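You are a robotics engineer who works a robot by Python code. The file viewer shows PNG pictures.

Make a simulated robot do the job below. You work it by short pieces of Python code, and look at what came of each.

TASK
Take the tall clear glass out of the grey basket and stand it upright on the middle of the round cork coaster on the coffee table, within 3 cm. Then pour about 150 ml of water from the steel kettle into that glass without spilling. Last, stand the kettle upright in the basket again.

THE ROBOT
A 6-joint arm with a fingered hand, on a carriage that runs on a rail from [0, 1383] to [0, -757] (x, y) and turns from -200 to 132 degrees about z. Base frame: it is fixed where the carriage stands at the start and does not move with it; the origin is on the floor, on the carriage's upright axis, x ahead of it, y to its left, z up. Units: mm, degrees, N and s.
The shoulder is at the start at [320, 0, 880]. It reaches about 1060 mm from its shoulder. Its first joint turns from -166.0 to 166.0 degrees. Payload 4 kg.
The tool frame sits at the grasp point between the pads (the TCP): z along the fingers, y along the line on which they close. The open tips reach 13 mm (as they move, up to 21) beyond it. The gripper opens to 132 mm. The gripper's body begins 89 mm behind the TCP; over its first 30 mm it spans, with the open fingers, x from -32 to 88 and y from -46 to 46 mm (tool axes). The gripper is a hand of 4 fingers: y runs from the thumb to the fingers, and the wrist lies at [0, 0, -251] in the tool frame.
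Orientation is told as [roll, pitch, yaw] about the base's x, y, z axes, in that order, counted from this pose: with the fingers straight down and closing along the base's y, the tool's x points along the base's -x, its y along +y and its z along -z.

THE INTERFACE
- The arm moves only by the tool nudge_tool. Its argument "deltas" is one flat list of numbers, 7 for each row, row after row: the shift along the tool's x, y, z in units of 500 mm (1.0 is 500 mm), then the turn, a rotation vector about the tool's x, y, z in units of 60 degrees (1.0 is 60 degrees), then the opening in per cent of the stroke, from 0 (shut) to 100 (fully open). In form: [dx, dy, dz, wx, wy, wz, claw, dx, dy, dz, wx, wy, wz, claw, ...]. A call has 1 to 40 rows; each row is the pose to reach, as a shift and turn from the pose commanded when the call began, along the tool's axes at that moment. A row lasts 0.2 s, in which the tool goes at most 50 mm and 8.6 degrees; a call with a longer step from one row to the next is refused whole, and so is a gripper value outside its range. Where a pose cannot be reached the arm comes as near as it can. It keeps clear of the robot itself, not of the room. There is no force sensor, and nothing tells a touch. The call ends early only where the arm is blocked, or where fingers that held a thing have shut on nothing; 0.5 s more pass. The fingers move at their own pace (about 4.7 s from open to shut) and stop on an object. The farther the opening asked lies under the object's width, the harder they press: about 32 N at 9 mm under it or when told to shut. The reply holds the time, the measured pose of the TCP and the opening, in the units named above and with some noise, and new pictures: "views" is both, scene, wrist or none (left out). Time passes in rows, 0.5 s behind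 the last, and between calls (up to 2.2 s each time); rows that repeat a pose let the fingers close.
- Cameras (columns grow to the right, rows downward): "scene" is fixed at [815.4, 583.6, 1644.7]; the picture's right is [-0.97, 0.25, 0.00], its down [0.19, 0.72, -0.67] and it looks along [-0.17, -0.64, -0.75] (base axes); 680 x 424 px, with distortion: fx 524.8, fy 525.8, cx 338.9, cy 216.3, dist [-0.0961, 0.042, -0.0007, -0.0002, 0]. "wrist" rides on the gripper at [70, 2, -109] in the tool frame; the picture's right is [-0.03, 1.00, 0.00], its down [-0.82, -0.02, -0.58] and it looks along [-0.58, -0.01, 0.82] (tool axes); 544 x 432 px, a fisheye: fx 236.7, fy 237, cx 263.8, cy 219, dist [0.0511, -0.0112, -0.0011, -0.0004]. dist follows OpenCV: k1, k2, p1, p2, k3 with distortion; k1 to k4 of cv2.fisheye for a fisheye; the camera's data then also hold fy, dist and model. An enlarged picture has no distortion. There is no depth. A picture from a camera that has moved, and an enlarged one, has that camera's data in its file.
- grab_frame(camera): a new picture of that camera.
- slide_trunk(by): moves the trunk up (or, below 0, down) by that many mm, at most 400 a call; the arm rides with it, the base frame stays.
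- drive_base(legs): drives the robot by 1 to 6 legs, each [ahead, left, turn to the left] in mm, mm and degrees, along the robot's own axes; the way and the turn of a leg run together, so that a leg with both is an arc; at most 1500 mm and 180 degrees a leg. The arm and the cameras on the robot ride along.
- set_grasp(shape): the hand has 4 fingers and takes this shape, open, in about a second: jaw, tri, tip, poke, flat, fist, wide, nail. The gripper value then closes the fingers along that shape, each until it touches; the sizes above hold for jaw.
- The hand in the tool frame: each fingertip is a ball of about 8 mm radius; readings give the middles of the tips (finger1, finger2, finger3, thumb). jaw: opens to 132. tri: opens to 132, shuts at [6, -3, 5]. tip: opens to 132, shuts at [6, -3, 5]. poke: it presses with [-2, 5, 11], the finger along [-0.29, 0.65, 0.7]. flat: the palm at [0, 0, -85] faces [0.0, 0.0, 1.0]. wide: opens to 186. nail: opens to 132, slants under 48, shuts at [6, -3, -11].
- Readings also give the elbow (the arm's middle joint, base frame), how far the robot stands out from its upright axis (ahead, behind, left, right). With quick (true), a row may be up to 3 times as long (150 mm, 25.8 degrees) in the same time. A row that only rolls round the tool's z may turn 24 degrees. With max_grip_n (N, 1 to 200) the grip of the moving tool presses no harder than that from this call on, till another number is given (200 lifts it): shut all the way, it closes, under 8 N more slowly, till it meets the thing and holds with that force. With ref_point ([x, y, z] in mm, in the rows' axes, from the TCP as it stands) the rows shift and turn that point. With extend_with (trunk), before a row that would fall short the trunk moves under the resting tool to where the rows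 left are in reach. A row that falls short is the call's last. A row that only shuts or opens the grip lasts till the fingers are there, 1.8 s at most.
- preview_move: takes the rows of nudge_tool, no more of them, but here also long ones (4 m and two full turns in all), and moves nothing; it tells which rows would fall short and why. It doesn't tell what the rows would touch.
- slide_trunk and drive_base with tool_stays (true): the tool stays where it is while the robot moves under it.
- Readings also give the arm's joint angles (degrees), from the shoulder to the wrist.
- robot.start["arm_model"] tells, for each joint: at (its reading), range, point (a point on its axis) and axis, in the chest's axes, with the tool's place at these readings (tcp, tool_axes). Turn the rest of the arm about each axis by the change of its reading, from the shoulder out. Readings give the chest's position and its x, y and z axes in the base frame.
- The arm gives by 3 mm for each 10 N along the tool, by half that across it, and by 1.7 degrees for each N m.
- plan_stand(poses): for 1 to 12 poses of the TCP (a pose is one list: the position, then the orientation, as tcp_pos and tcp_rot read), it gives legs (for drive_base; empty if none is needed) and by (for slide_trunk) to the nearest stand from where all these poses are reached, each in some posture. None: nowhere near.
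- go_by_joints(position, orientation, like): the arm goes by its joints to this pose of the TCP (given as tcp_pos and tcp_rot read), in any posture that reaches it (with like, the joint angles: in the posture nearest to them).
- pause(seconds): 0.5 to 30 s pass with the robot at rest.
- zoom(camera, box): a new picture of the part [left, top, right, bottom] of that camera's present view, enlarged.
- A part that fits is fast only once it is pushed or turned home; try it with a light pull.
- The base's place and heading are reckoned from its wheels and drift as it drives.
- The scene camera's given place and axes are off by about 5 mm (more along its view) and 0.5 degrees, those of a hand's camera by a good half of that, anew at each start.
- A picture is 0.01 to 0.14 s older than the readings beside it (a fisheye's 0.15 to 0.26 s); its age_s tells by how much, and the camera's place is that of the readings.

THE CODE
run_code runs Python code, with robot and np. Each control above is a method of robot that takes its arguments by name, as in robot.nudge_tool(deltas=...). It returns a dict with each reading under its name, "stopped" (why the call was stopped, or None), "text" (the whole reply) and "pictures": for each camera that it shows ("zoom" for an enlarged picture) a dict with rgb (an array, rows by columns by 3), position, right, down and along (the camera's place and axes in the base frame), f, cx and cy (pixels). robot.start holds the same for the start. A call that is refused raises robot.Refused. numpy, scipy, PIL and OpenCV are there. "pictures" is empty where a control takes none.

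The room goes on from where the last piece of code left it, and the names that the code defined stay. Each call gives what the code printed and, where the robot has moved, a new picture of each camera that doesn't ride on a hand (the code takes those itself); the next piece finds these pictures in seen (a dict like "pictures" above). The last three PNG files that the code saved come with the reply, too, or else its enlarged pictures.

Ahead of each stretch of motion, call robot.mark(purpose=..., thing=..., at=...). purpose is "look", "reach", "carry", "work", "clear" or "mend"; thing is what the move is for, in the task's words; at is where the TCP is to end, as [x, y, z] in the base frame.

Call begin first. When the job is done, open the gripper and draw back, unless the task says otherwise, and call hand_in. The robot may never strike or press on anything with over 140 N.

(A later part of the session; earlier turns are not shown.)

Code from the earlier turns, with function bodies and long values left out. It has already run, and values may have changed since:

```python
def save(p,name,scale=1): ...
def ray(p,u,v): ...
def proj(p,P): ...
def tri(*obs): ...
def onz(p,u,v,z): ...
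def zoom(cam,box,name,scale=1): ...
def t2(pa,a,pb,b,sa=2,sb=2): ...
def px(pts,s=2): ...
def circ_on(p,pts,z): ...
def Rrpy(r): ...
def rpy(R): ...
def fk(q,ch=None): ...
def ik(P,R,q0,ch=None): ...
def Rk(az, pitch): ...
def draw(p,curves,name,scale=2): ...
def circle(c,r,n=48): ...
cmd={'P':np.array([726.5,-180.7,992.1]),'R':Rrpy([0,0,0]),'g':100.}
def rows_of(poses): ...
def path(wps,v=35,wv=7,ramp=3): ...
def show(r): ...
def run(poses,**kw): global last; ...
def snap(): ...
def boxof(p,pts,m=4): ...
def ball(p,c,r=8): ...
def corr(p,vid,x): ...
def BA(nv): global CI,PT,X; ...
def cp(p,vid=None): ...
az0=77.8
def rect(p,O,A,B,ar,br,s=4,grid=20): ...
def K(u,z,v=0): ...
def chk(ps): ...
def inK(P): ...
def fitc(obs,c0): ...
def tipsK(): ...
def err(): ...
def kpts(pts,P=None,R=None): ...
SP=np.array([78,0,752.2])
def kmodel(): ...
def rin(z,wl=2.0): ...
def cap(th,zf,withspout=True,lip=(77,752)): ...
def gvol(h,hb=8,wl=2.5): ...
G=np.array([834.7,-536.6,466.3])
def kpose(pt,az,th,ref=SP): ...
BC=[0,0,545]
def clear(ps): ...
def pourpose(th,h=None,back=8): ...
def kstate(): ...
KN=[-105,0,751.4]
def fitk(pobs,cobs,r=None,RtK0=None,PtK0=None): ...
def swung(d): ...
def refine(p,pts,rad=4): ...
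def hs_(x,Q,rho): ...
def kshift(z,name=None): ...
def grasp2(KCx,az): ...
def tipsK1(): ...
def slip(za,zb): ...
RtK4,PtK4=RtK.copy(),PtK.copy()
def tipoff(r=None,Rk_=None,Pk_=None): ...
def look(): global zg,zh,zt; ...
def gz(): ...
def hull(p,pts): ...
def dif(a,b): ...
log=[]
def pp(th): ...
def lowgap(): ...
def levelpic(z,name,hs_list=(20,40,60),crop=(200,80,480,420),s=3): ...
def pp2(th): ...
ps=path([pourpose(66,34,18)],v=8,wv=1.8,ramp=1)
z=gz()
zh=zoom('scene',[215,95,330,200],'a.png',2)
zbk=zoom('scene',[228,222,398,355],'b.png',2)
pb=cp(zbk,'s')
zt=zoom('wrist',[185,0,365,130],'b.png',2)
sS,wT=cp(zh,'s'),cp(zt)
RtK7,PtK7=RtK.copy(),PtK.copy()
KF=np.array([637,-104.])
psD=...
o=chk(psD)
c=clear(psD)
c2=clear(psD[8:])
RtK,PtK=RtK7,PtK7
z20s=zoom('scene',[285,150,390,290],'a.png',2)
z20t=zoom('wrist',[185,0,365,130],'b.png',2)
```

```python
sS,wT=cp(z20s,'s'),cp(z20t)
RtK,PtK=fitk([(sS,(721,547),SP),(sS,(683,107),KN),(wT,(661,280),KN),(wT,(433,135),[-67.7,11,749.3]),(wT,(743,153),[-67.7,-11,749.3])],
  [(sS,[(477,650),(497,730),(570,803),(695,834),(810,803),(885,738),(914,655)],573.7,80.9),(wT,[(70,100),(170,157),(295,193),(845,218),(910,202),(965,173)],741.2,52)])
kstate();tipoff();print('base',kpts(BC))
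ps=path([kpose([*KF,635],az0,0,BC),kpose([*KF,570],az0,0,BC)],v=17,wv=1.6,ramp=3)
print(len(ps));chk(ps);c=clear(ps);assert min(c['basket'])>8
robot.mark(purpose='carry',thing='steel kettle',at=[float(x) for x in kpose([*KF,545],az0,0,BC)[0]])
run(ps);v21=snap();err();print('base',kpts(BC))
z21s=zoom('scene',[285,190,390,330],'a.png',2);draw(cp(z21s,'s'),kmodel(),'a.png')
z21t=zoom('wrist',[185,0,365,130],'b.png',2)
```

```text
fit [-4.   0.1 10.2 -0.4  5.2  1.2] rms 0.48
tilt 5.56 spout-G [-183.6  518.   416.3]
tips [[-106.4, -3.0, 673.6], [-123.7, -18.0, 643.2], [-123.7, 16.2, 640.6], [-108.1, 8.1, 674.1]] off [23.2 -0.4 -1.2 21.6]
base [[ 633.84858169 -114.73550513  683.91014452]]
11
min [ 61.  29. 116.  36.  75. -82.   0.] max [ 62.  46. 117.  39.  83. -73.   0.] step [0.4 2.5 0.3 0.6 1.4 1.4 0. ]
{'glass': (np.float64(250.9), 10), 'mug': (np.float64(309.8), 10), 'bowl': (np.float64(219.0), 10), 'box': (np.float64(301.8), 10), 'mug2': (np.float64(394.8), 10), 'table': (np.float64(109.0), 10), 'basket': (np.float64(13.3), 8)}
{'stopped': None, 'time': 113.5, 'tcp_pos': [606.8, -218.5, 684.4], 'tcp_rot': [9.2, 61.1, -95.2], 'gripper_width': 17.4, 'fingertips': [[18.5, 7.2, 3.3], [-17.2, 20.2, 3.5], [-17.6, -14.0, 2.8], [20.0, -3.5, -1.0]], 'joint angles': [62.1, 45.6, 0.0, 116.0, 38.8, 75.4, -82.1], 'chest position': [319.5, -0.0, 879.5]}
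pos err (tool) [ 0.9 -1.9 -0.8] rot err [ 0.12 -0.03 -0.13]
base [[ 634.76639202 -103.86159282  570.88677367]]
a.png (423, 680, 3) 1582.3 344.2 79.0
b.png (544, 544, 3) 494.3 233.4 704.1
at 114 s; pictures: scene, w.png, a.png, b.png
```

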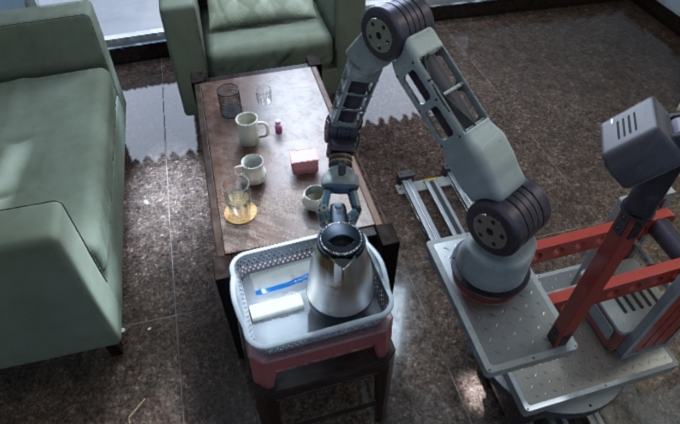

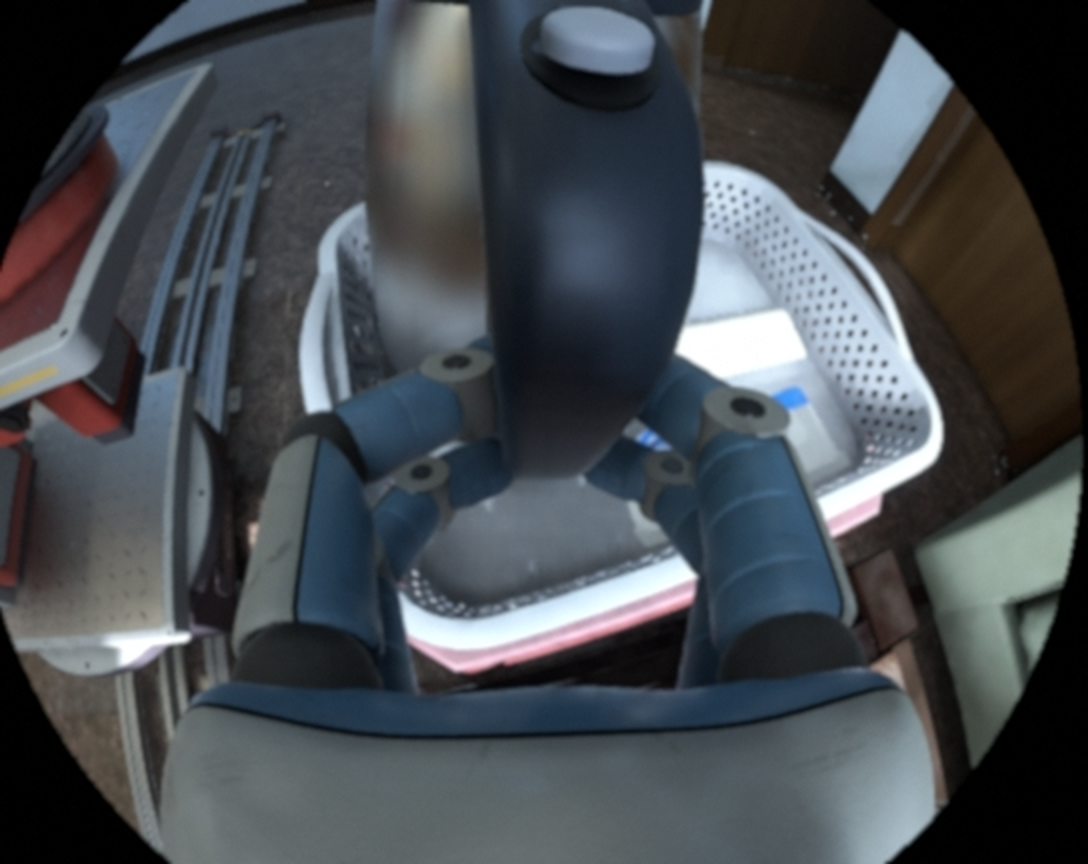

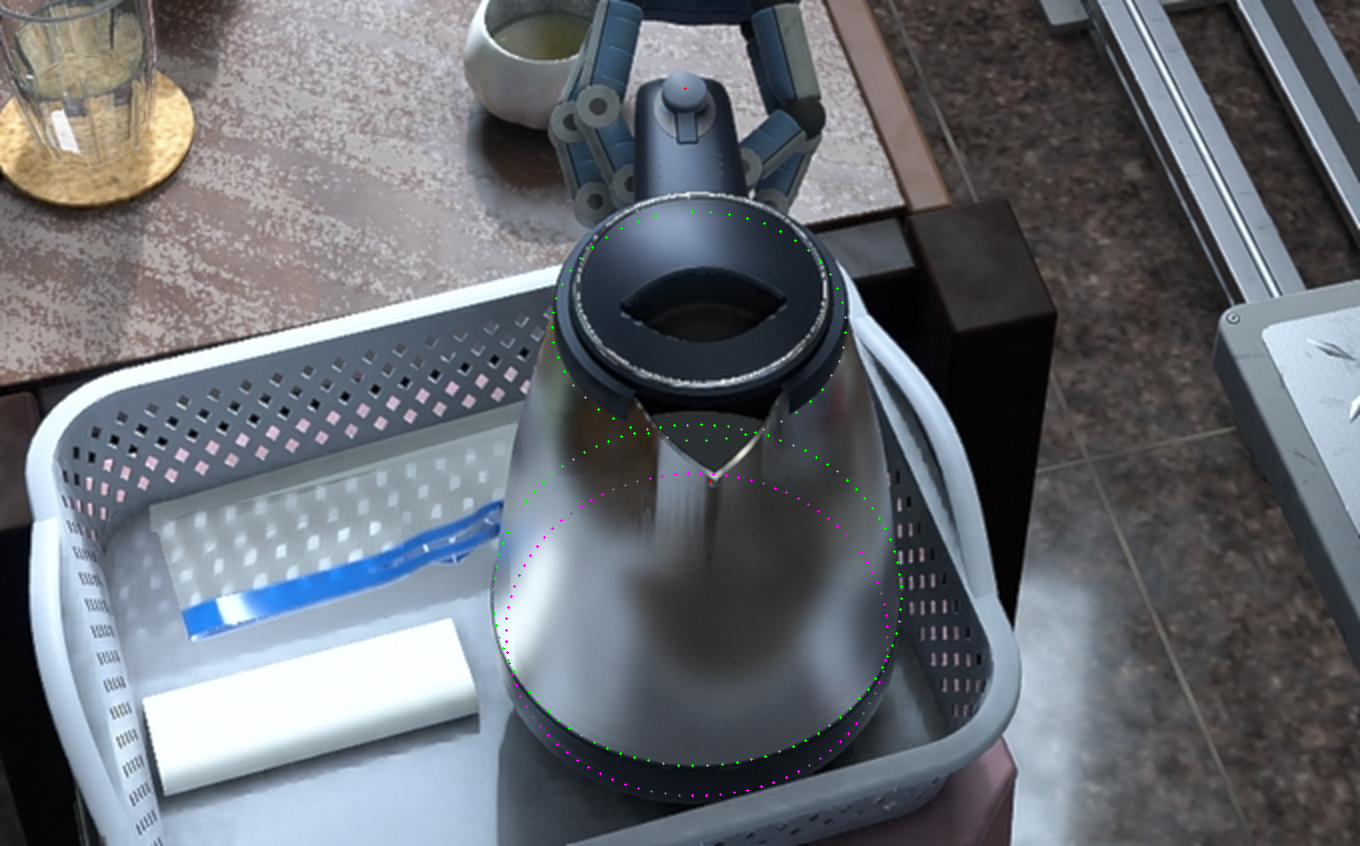

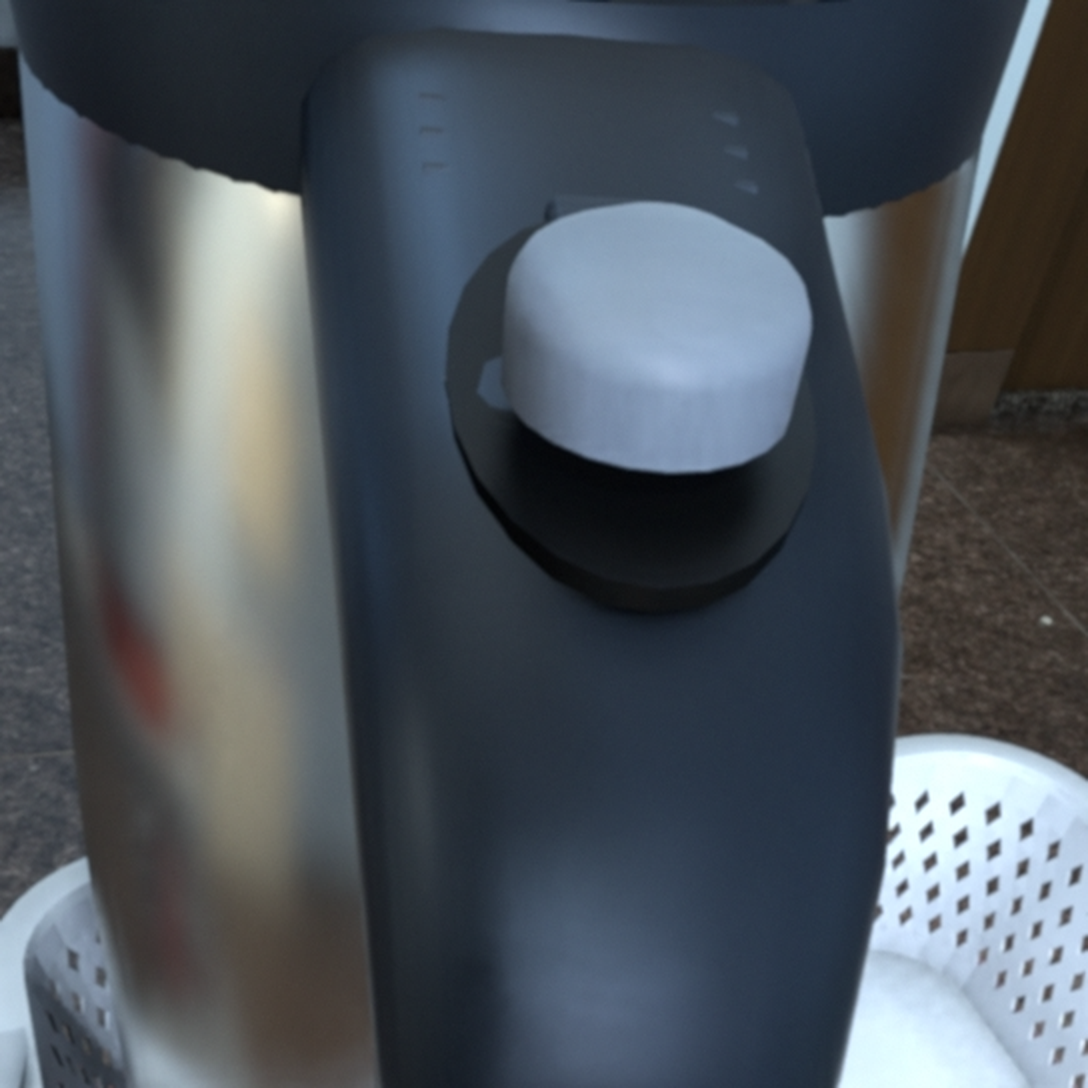

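```python
ps=path([kpose([637.5,-104,543.5],az0,0,BC)],v=7,wv=1.6,ramp=2)
robot.mark(purpose='carry',thing='steel kettle',at=[float(x) for x in ps[-1][0]])
run(ps);v22=snap();err();print('base',kpts(BC))
z22s=zoom('scene',[285,200,390,330],'a.png',2);sh=kshift(z22s);draw(cp(z22s,'s'),kmodel(),'a.png')
```

```text
{'stopped': None, 'time': 115.7, 'tcp_pos': [609.0, -219.5, 657.6], 'tcp_rot': [9.3, 61.2, -95.1], 'gripper_width': 17.4, 'fingertips': [[18.5, 7.2, 3.3], [-17.2, 20.2, 3.5], [-18.3, -15.0, 1.9], [20.0, -3.5, -1.0]], 'joint angles': [62.1, 49.0, 0.0, 114.9, 39.3, 73.7, -83.6], 'chest position': [319.4, -0.1, 879.5]}
pos err (tool) [ 0.2 -0.  -1.1] rot err [ 0.11  0.07 -0.16]
base [[ 637.05442264 -104.66696982  544.30542561]]
a.png (423, 680, 3) 1703.4 344.6 52.7
shift u,v 6.94 -4.84 0.92
shift u,v 9.06 -4.07 0.93
shift u,v 7.62 -4.31 0.96
at 116 s; pictures: scene, w.png, a.png
```

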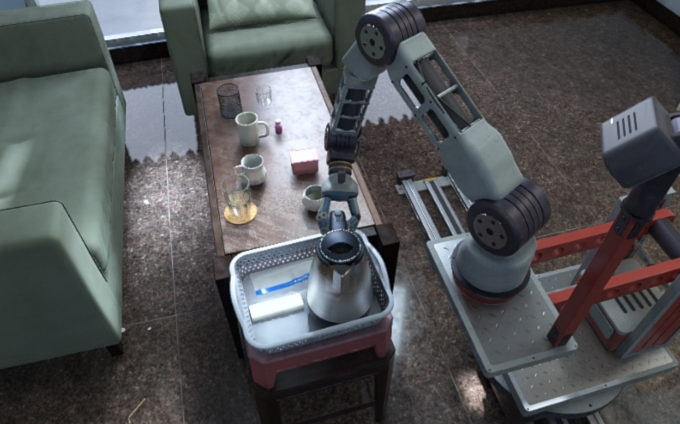

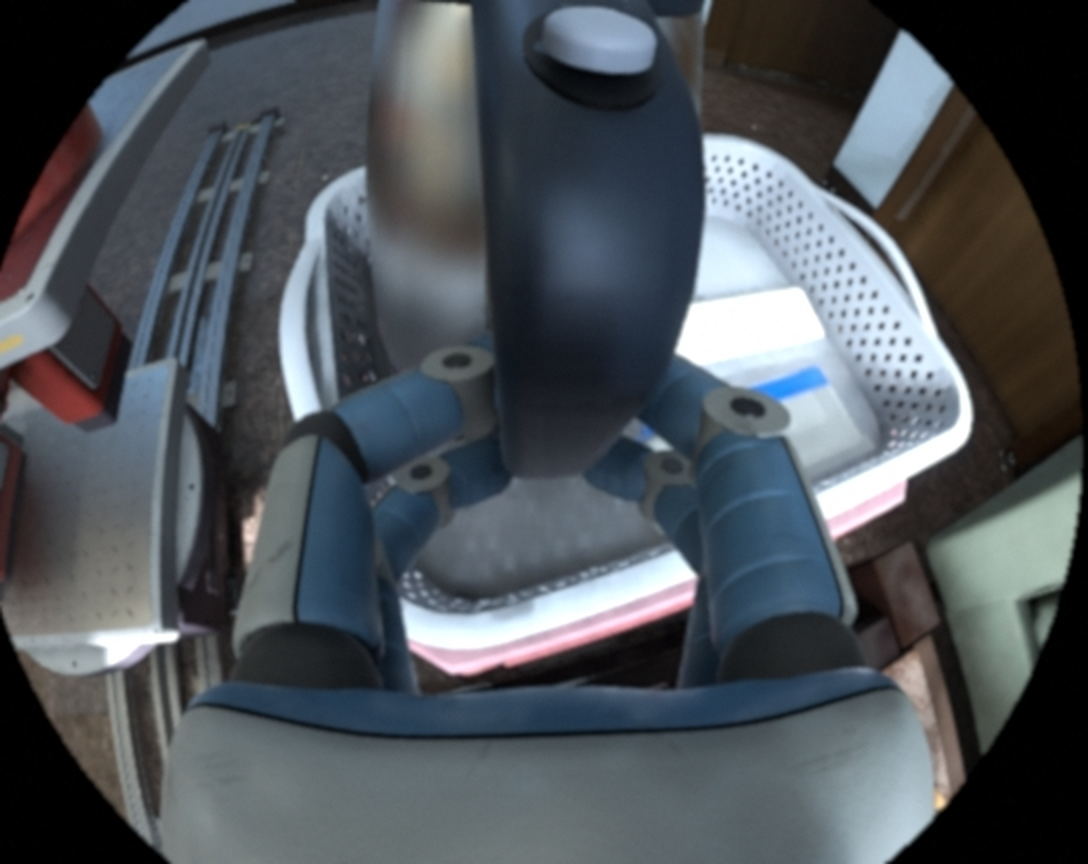

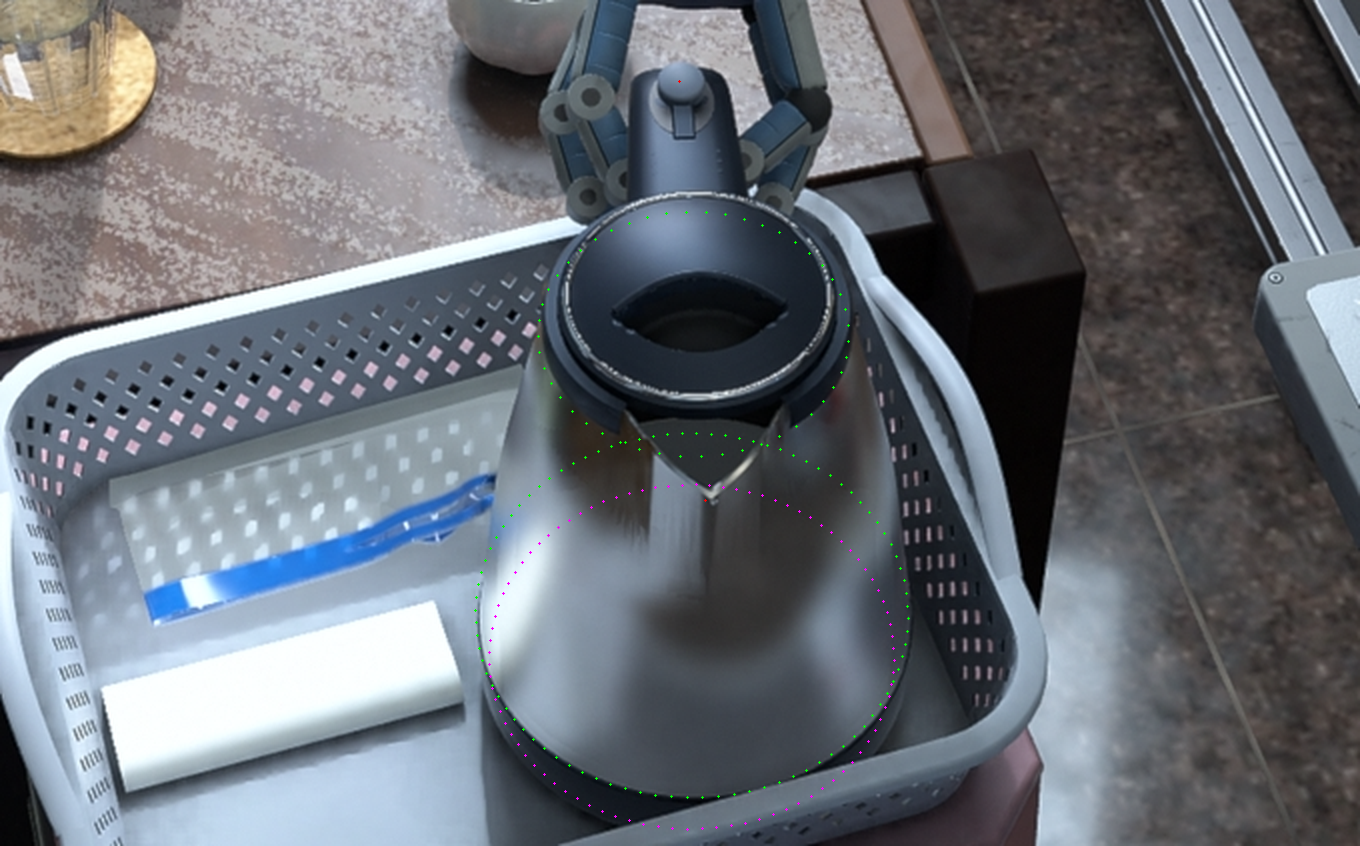

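```python
Pn=cmd['P']+[0,0,-1.5];Rn=cmd['R'];Pe=Pn-150*Rn[:,2]+[0,0,110]
robot.mark(purpose='clear',thing='steel kettle',at=[float(x) for x in Pe])
run([(Pn,Rn,0),(Pn,Rn,55)])
assert np.abs(np.array(last['fingertips'])[:,1]).min()>29
ps=path([(Pn-65*Rn[:,2],Rn,85),(Pe,Rk(az0,40),100)],v=24,wv=3,ramp=3);chk(ps)
ps=[(p,r_,100) for p,r_,g in ps]
run(ps);v23=snap()
z23s=zoom('scene',[285,200,390,330],'a.png',2);sh=kshift(z23s)
z23t=zoom('scene',[190,70,350,250],'b.png',2)
z=gz();levelpic(z,'c.png',(60,120))
print('glass rim centre',G[:2],'coaster',CI['co'][:2].round(1),'vol',gvol(60,10.5),gvol(60,10.5,3.5))
```

```text
{'stopped': None, 'time': 117.9, 'tcp_pos': [608.2, -217.7, 655.6], 'tcp_rot': [9.3, 61.2, -95.1], 'gripper_width': 73.4, 'fingertips': [[17.8, 43.4, 5.2], [-18.0, 47.3, 4.7], [-18.3, -45.8, 5.3], [19.6, -44.2, 4.7]], 'joint angles': [62.1, 49.3, 0.0, 115.0, 39.4, 73.4, -83.8], 'chest position': [319.3, -0.0, 879.6]}
min [ 62.  33.  98.  25.  74. -83.   0.] max [ 68.  49. 114.  39.  93. -65.   0.] step [1.4 2.1 2.4 1.7 2.8 2.2 0. ]
{'stopped': None, 'time': 120.8, 'tcp_pos': [573.1, -343.6, 836.2], 'tcp_rot': [0.4, 50.1, -101.7], 'gripper_width': 131.5, 'fingertips': [[17.9, 73.4, 5.2], [-18.9, 74.2, 4.9], [-18.6, -73.8, 6.2], [18.7, -74.1, 5.4]], 'joint angles': [68.3, 32.8, 0.0, 98.3, 25.4, 93.3, -65.4], 'chest position': [319.3, -0.0, 879.6]}
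a.png (423, 680, 3) 1703.4 344.6 52.7
shift u,v 10.64 -4.02 0.97
shift u,v 11.44 -3.79 0.9
shift u,v 10.57 -4.17 0.98
b.png (423, 680, 3) 1221.4 502.6 344.3
glass rim centre [ 834.7 -536.6] coaster [ 834.9 -536.9] vol 154.1779112663504 144.5679802897665
at 121 s; pictures: scene, a.png, b.png, c.png
```

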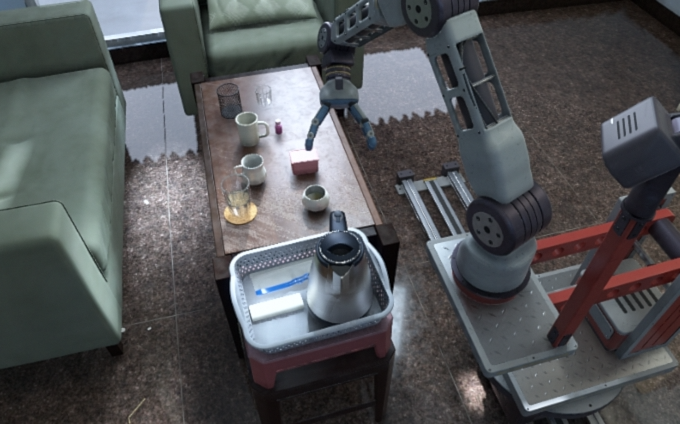

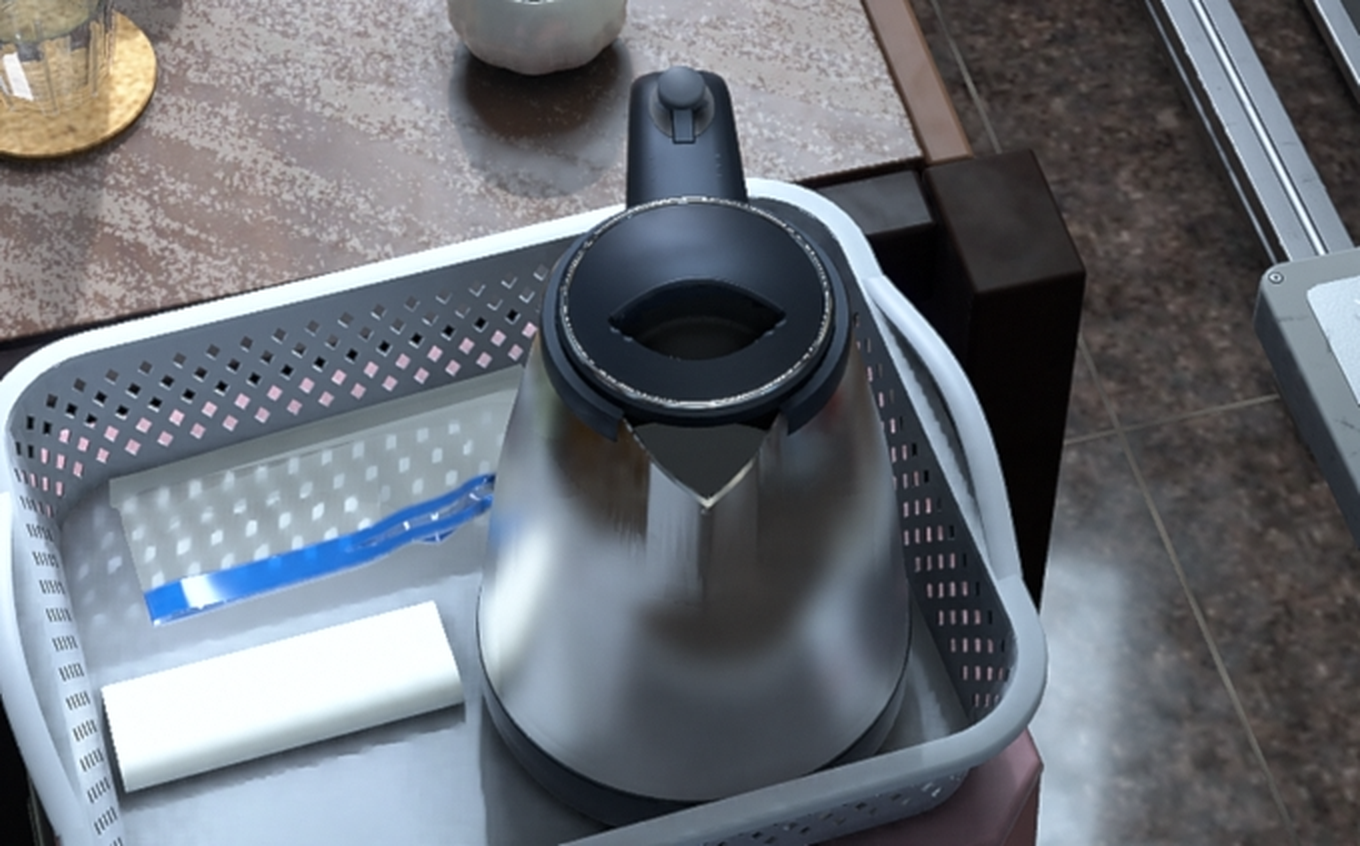

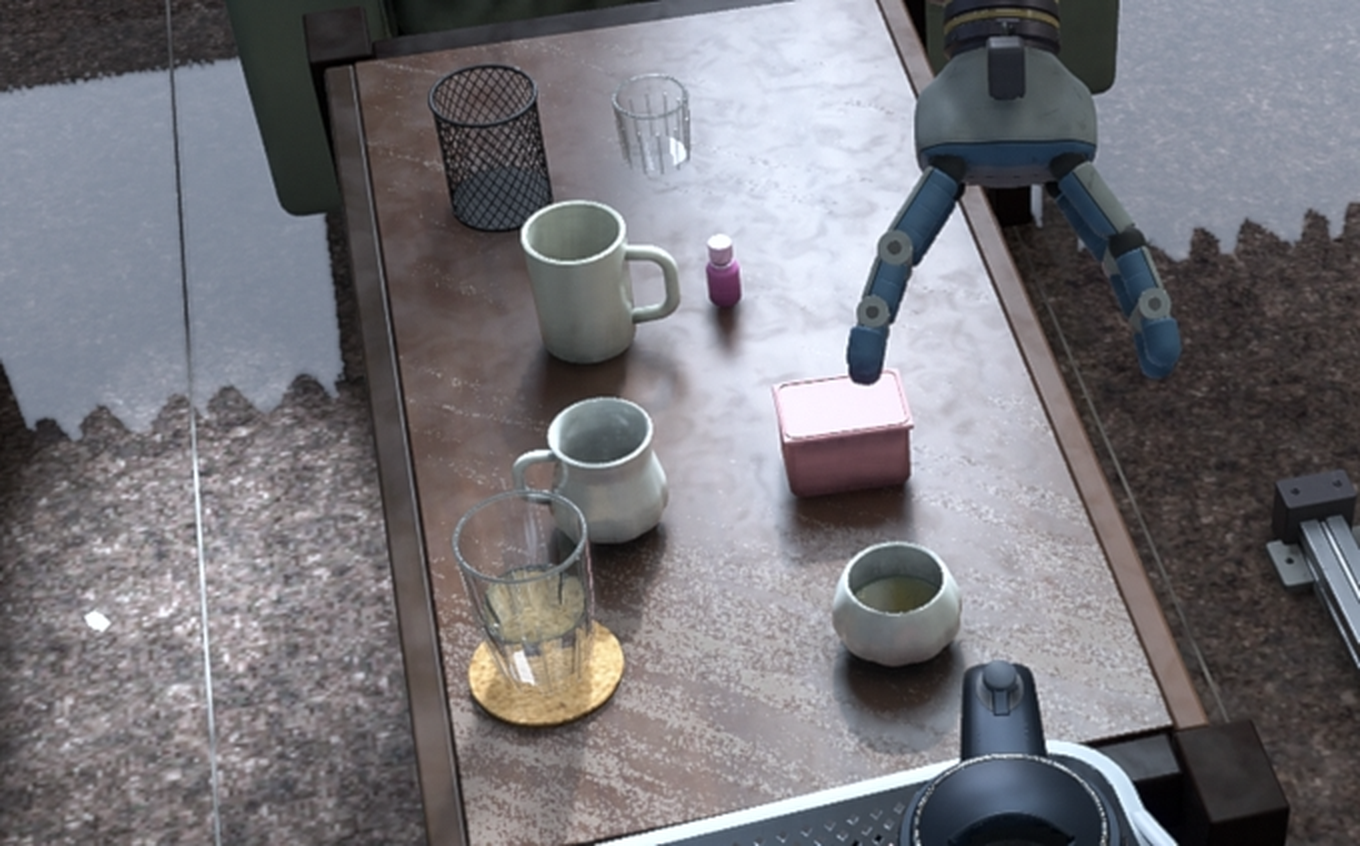

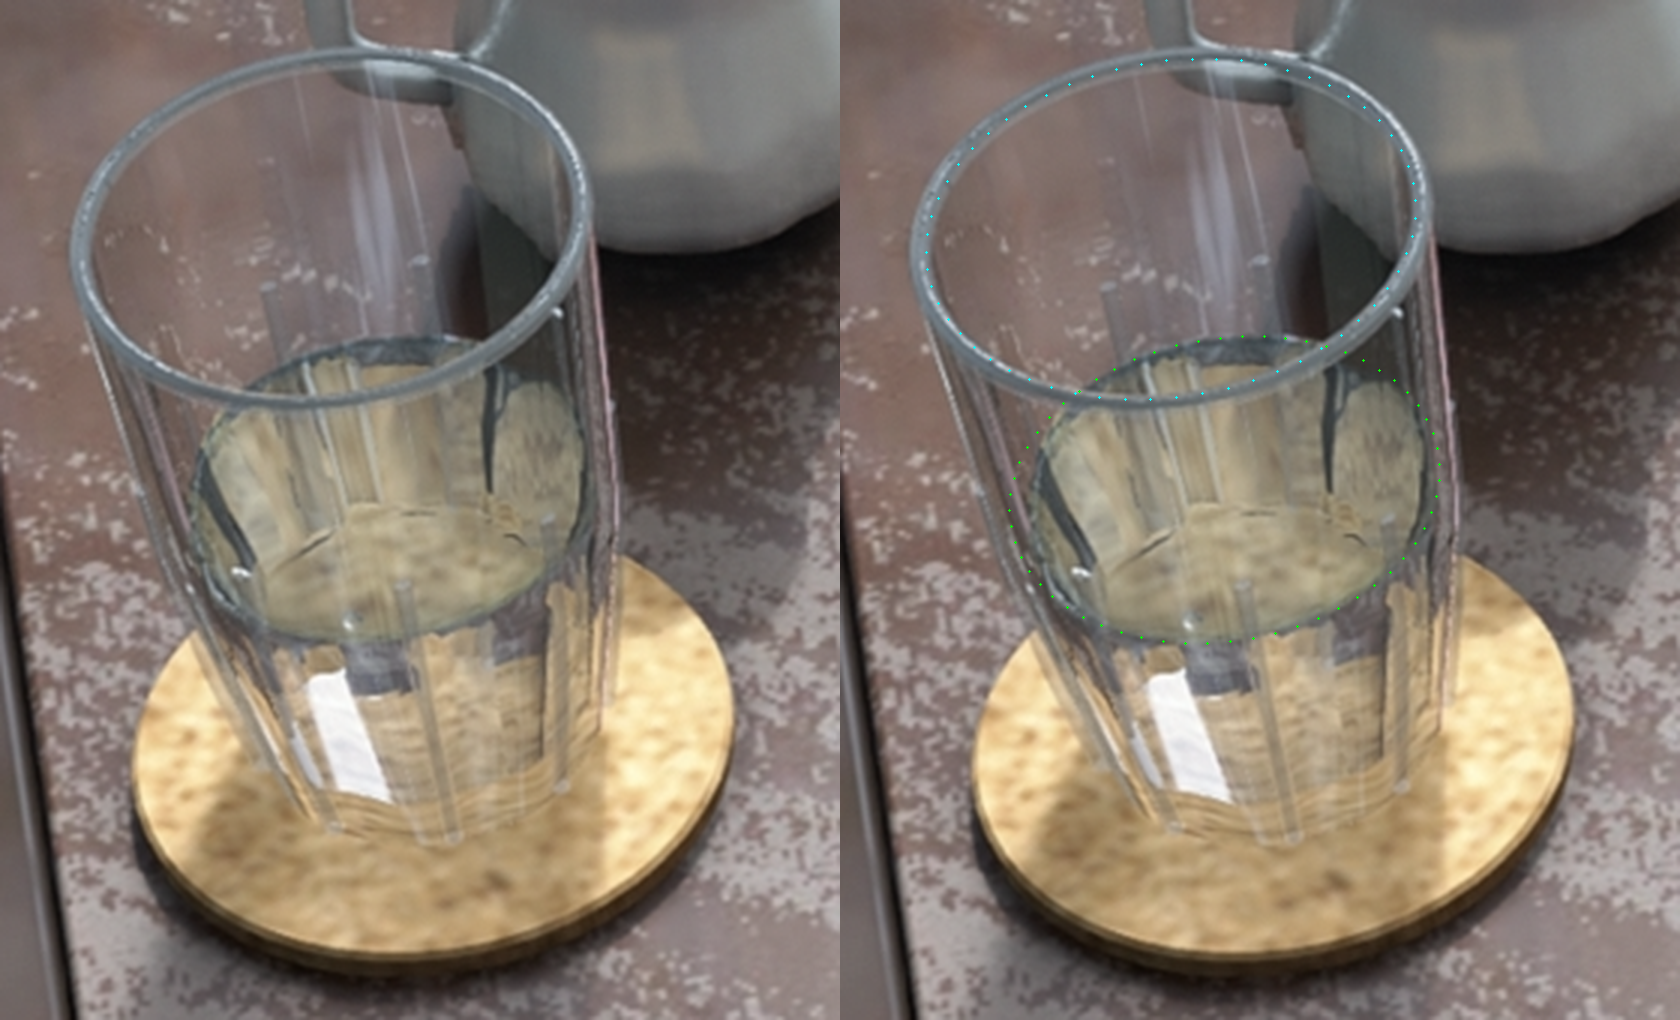

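Request:
hand_in()

```text
Handed in.
```

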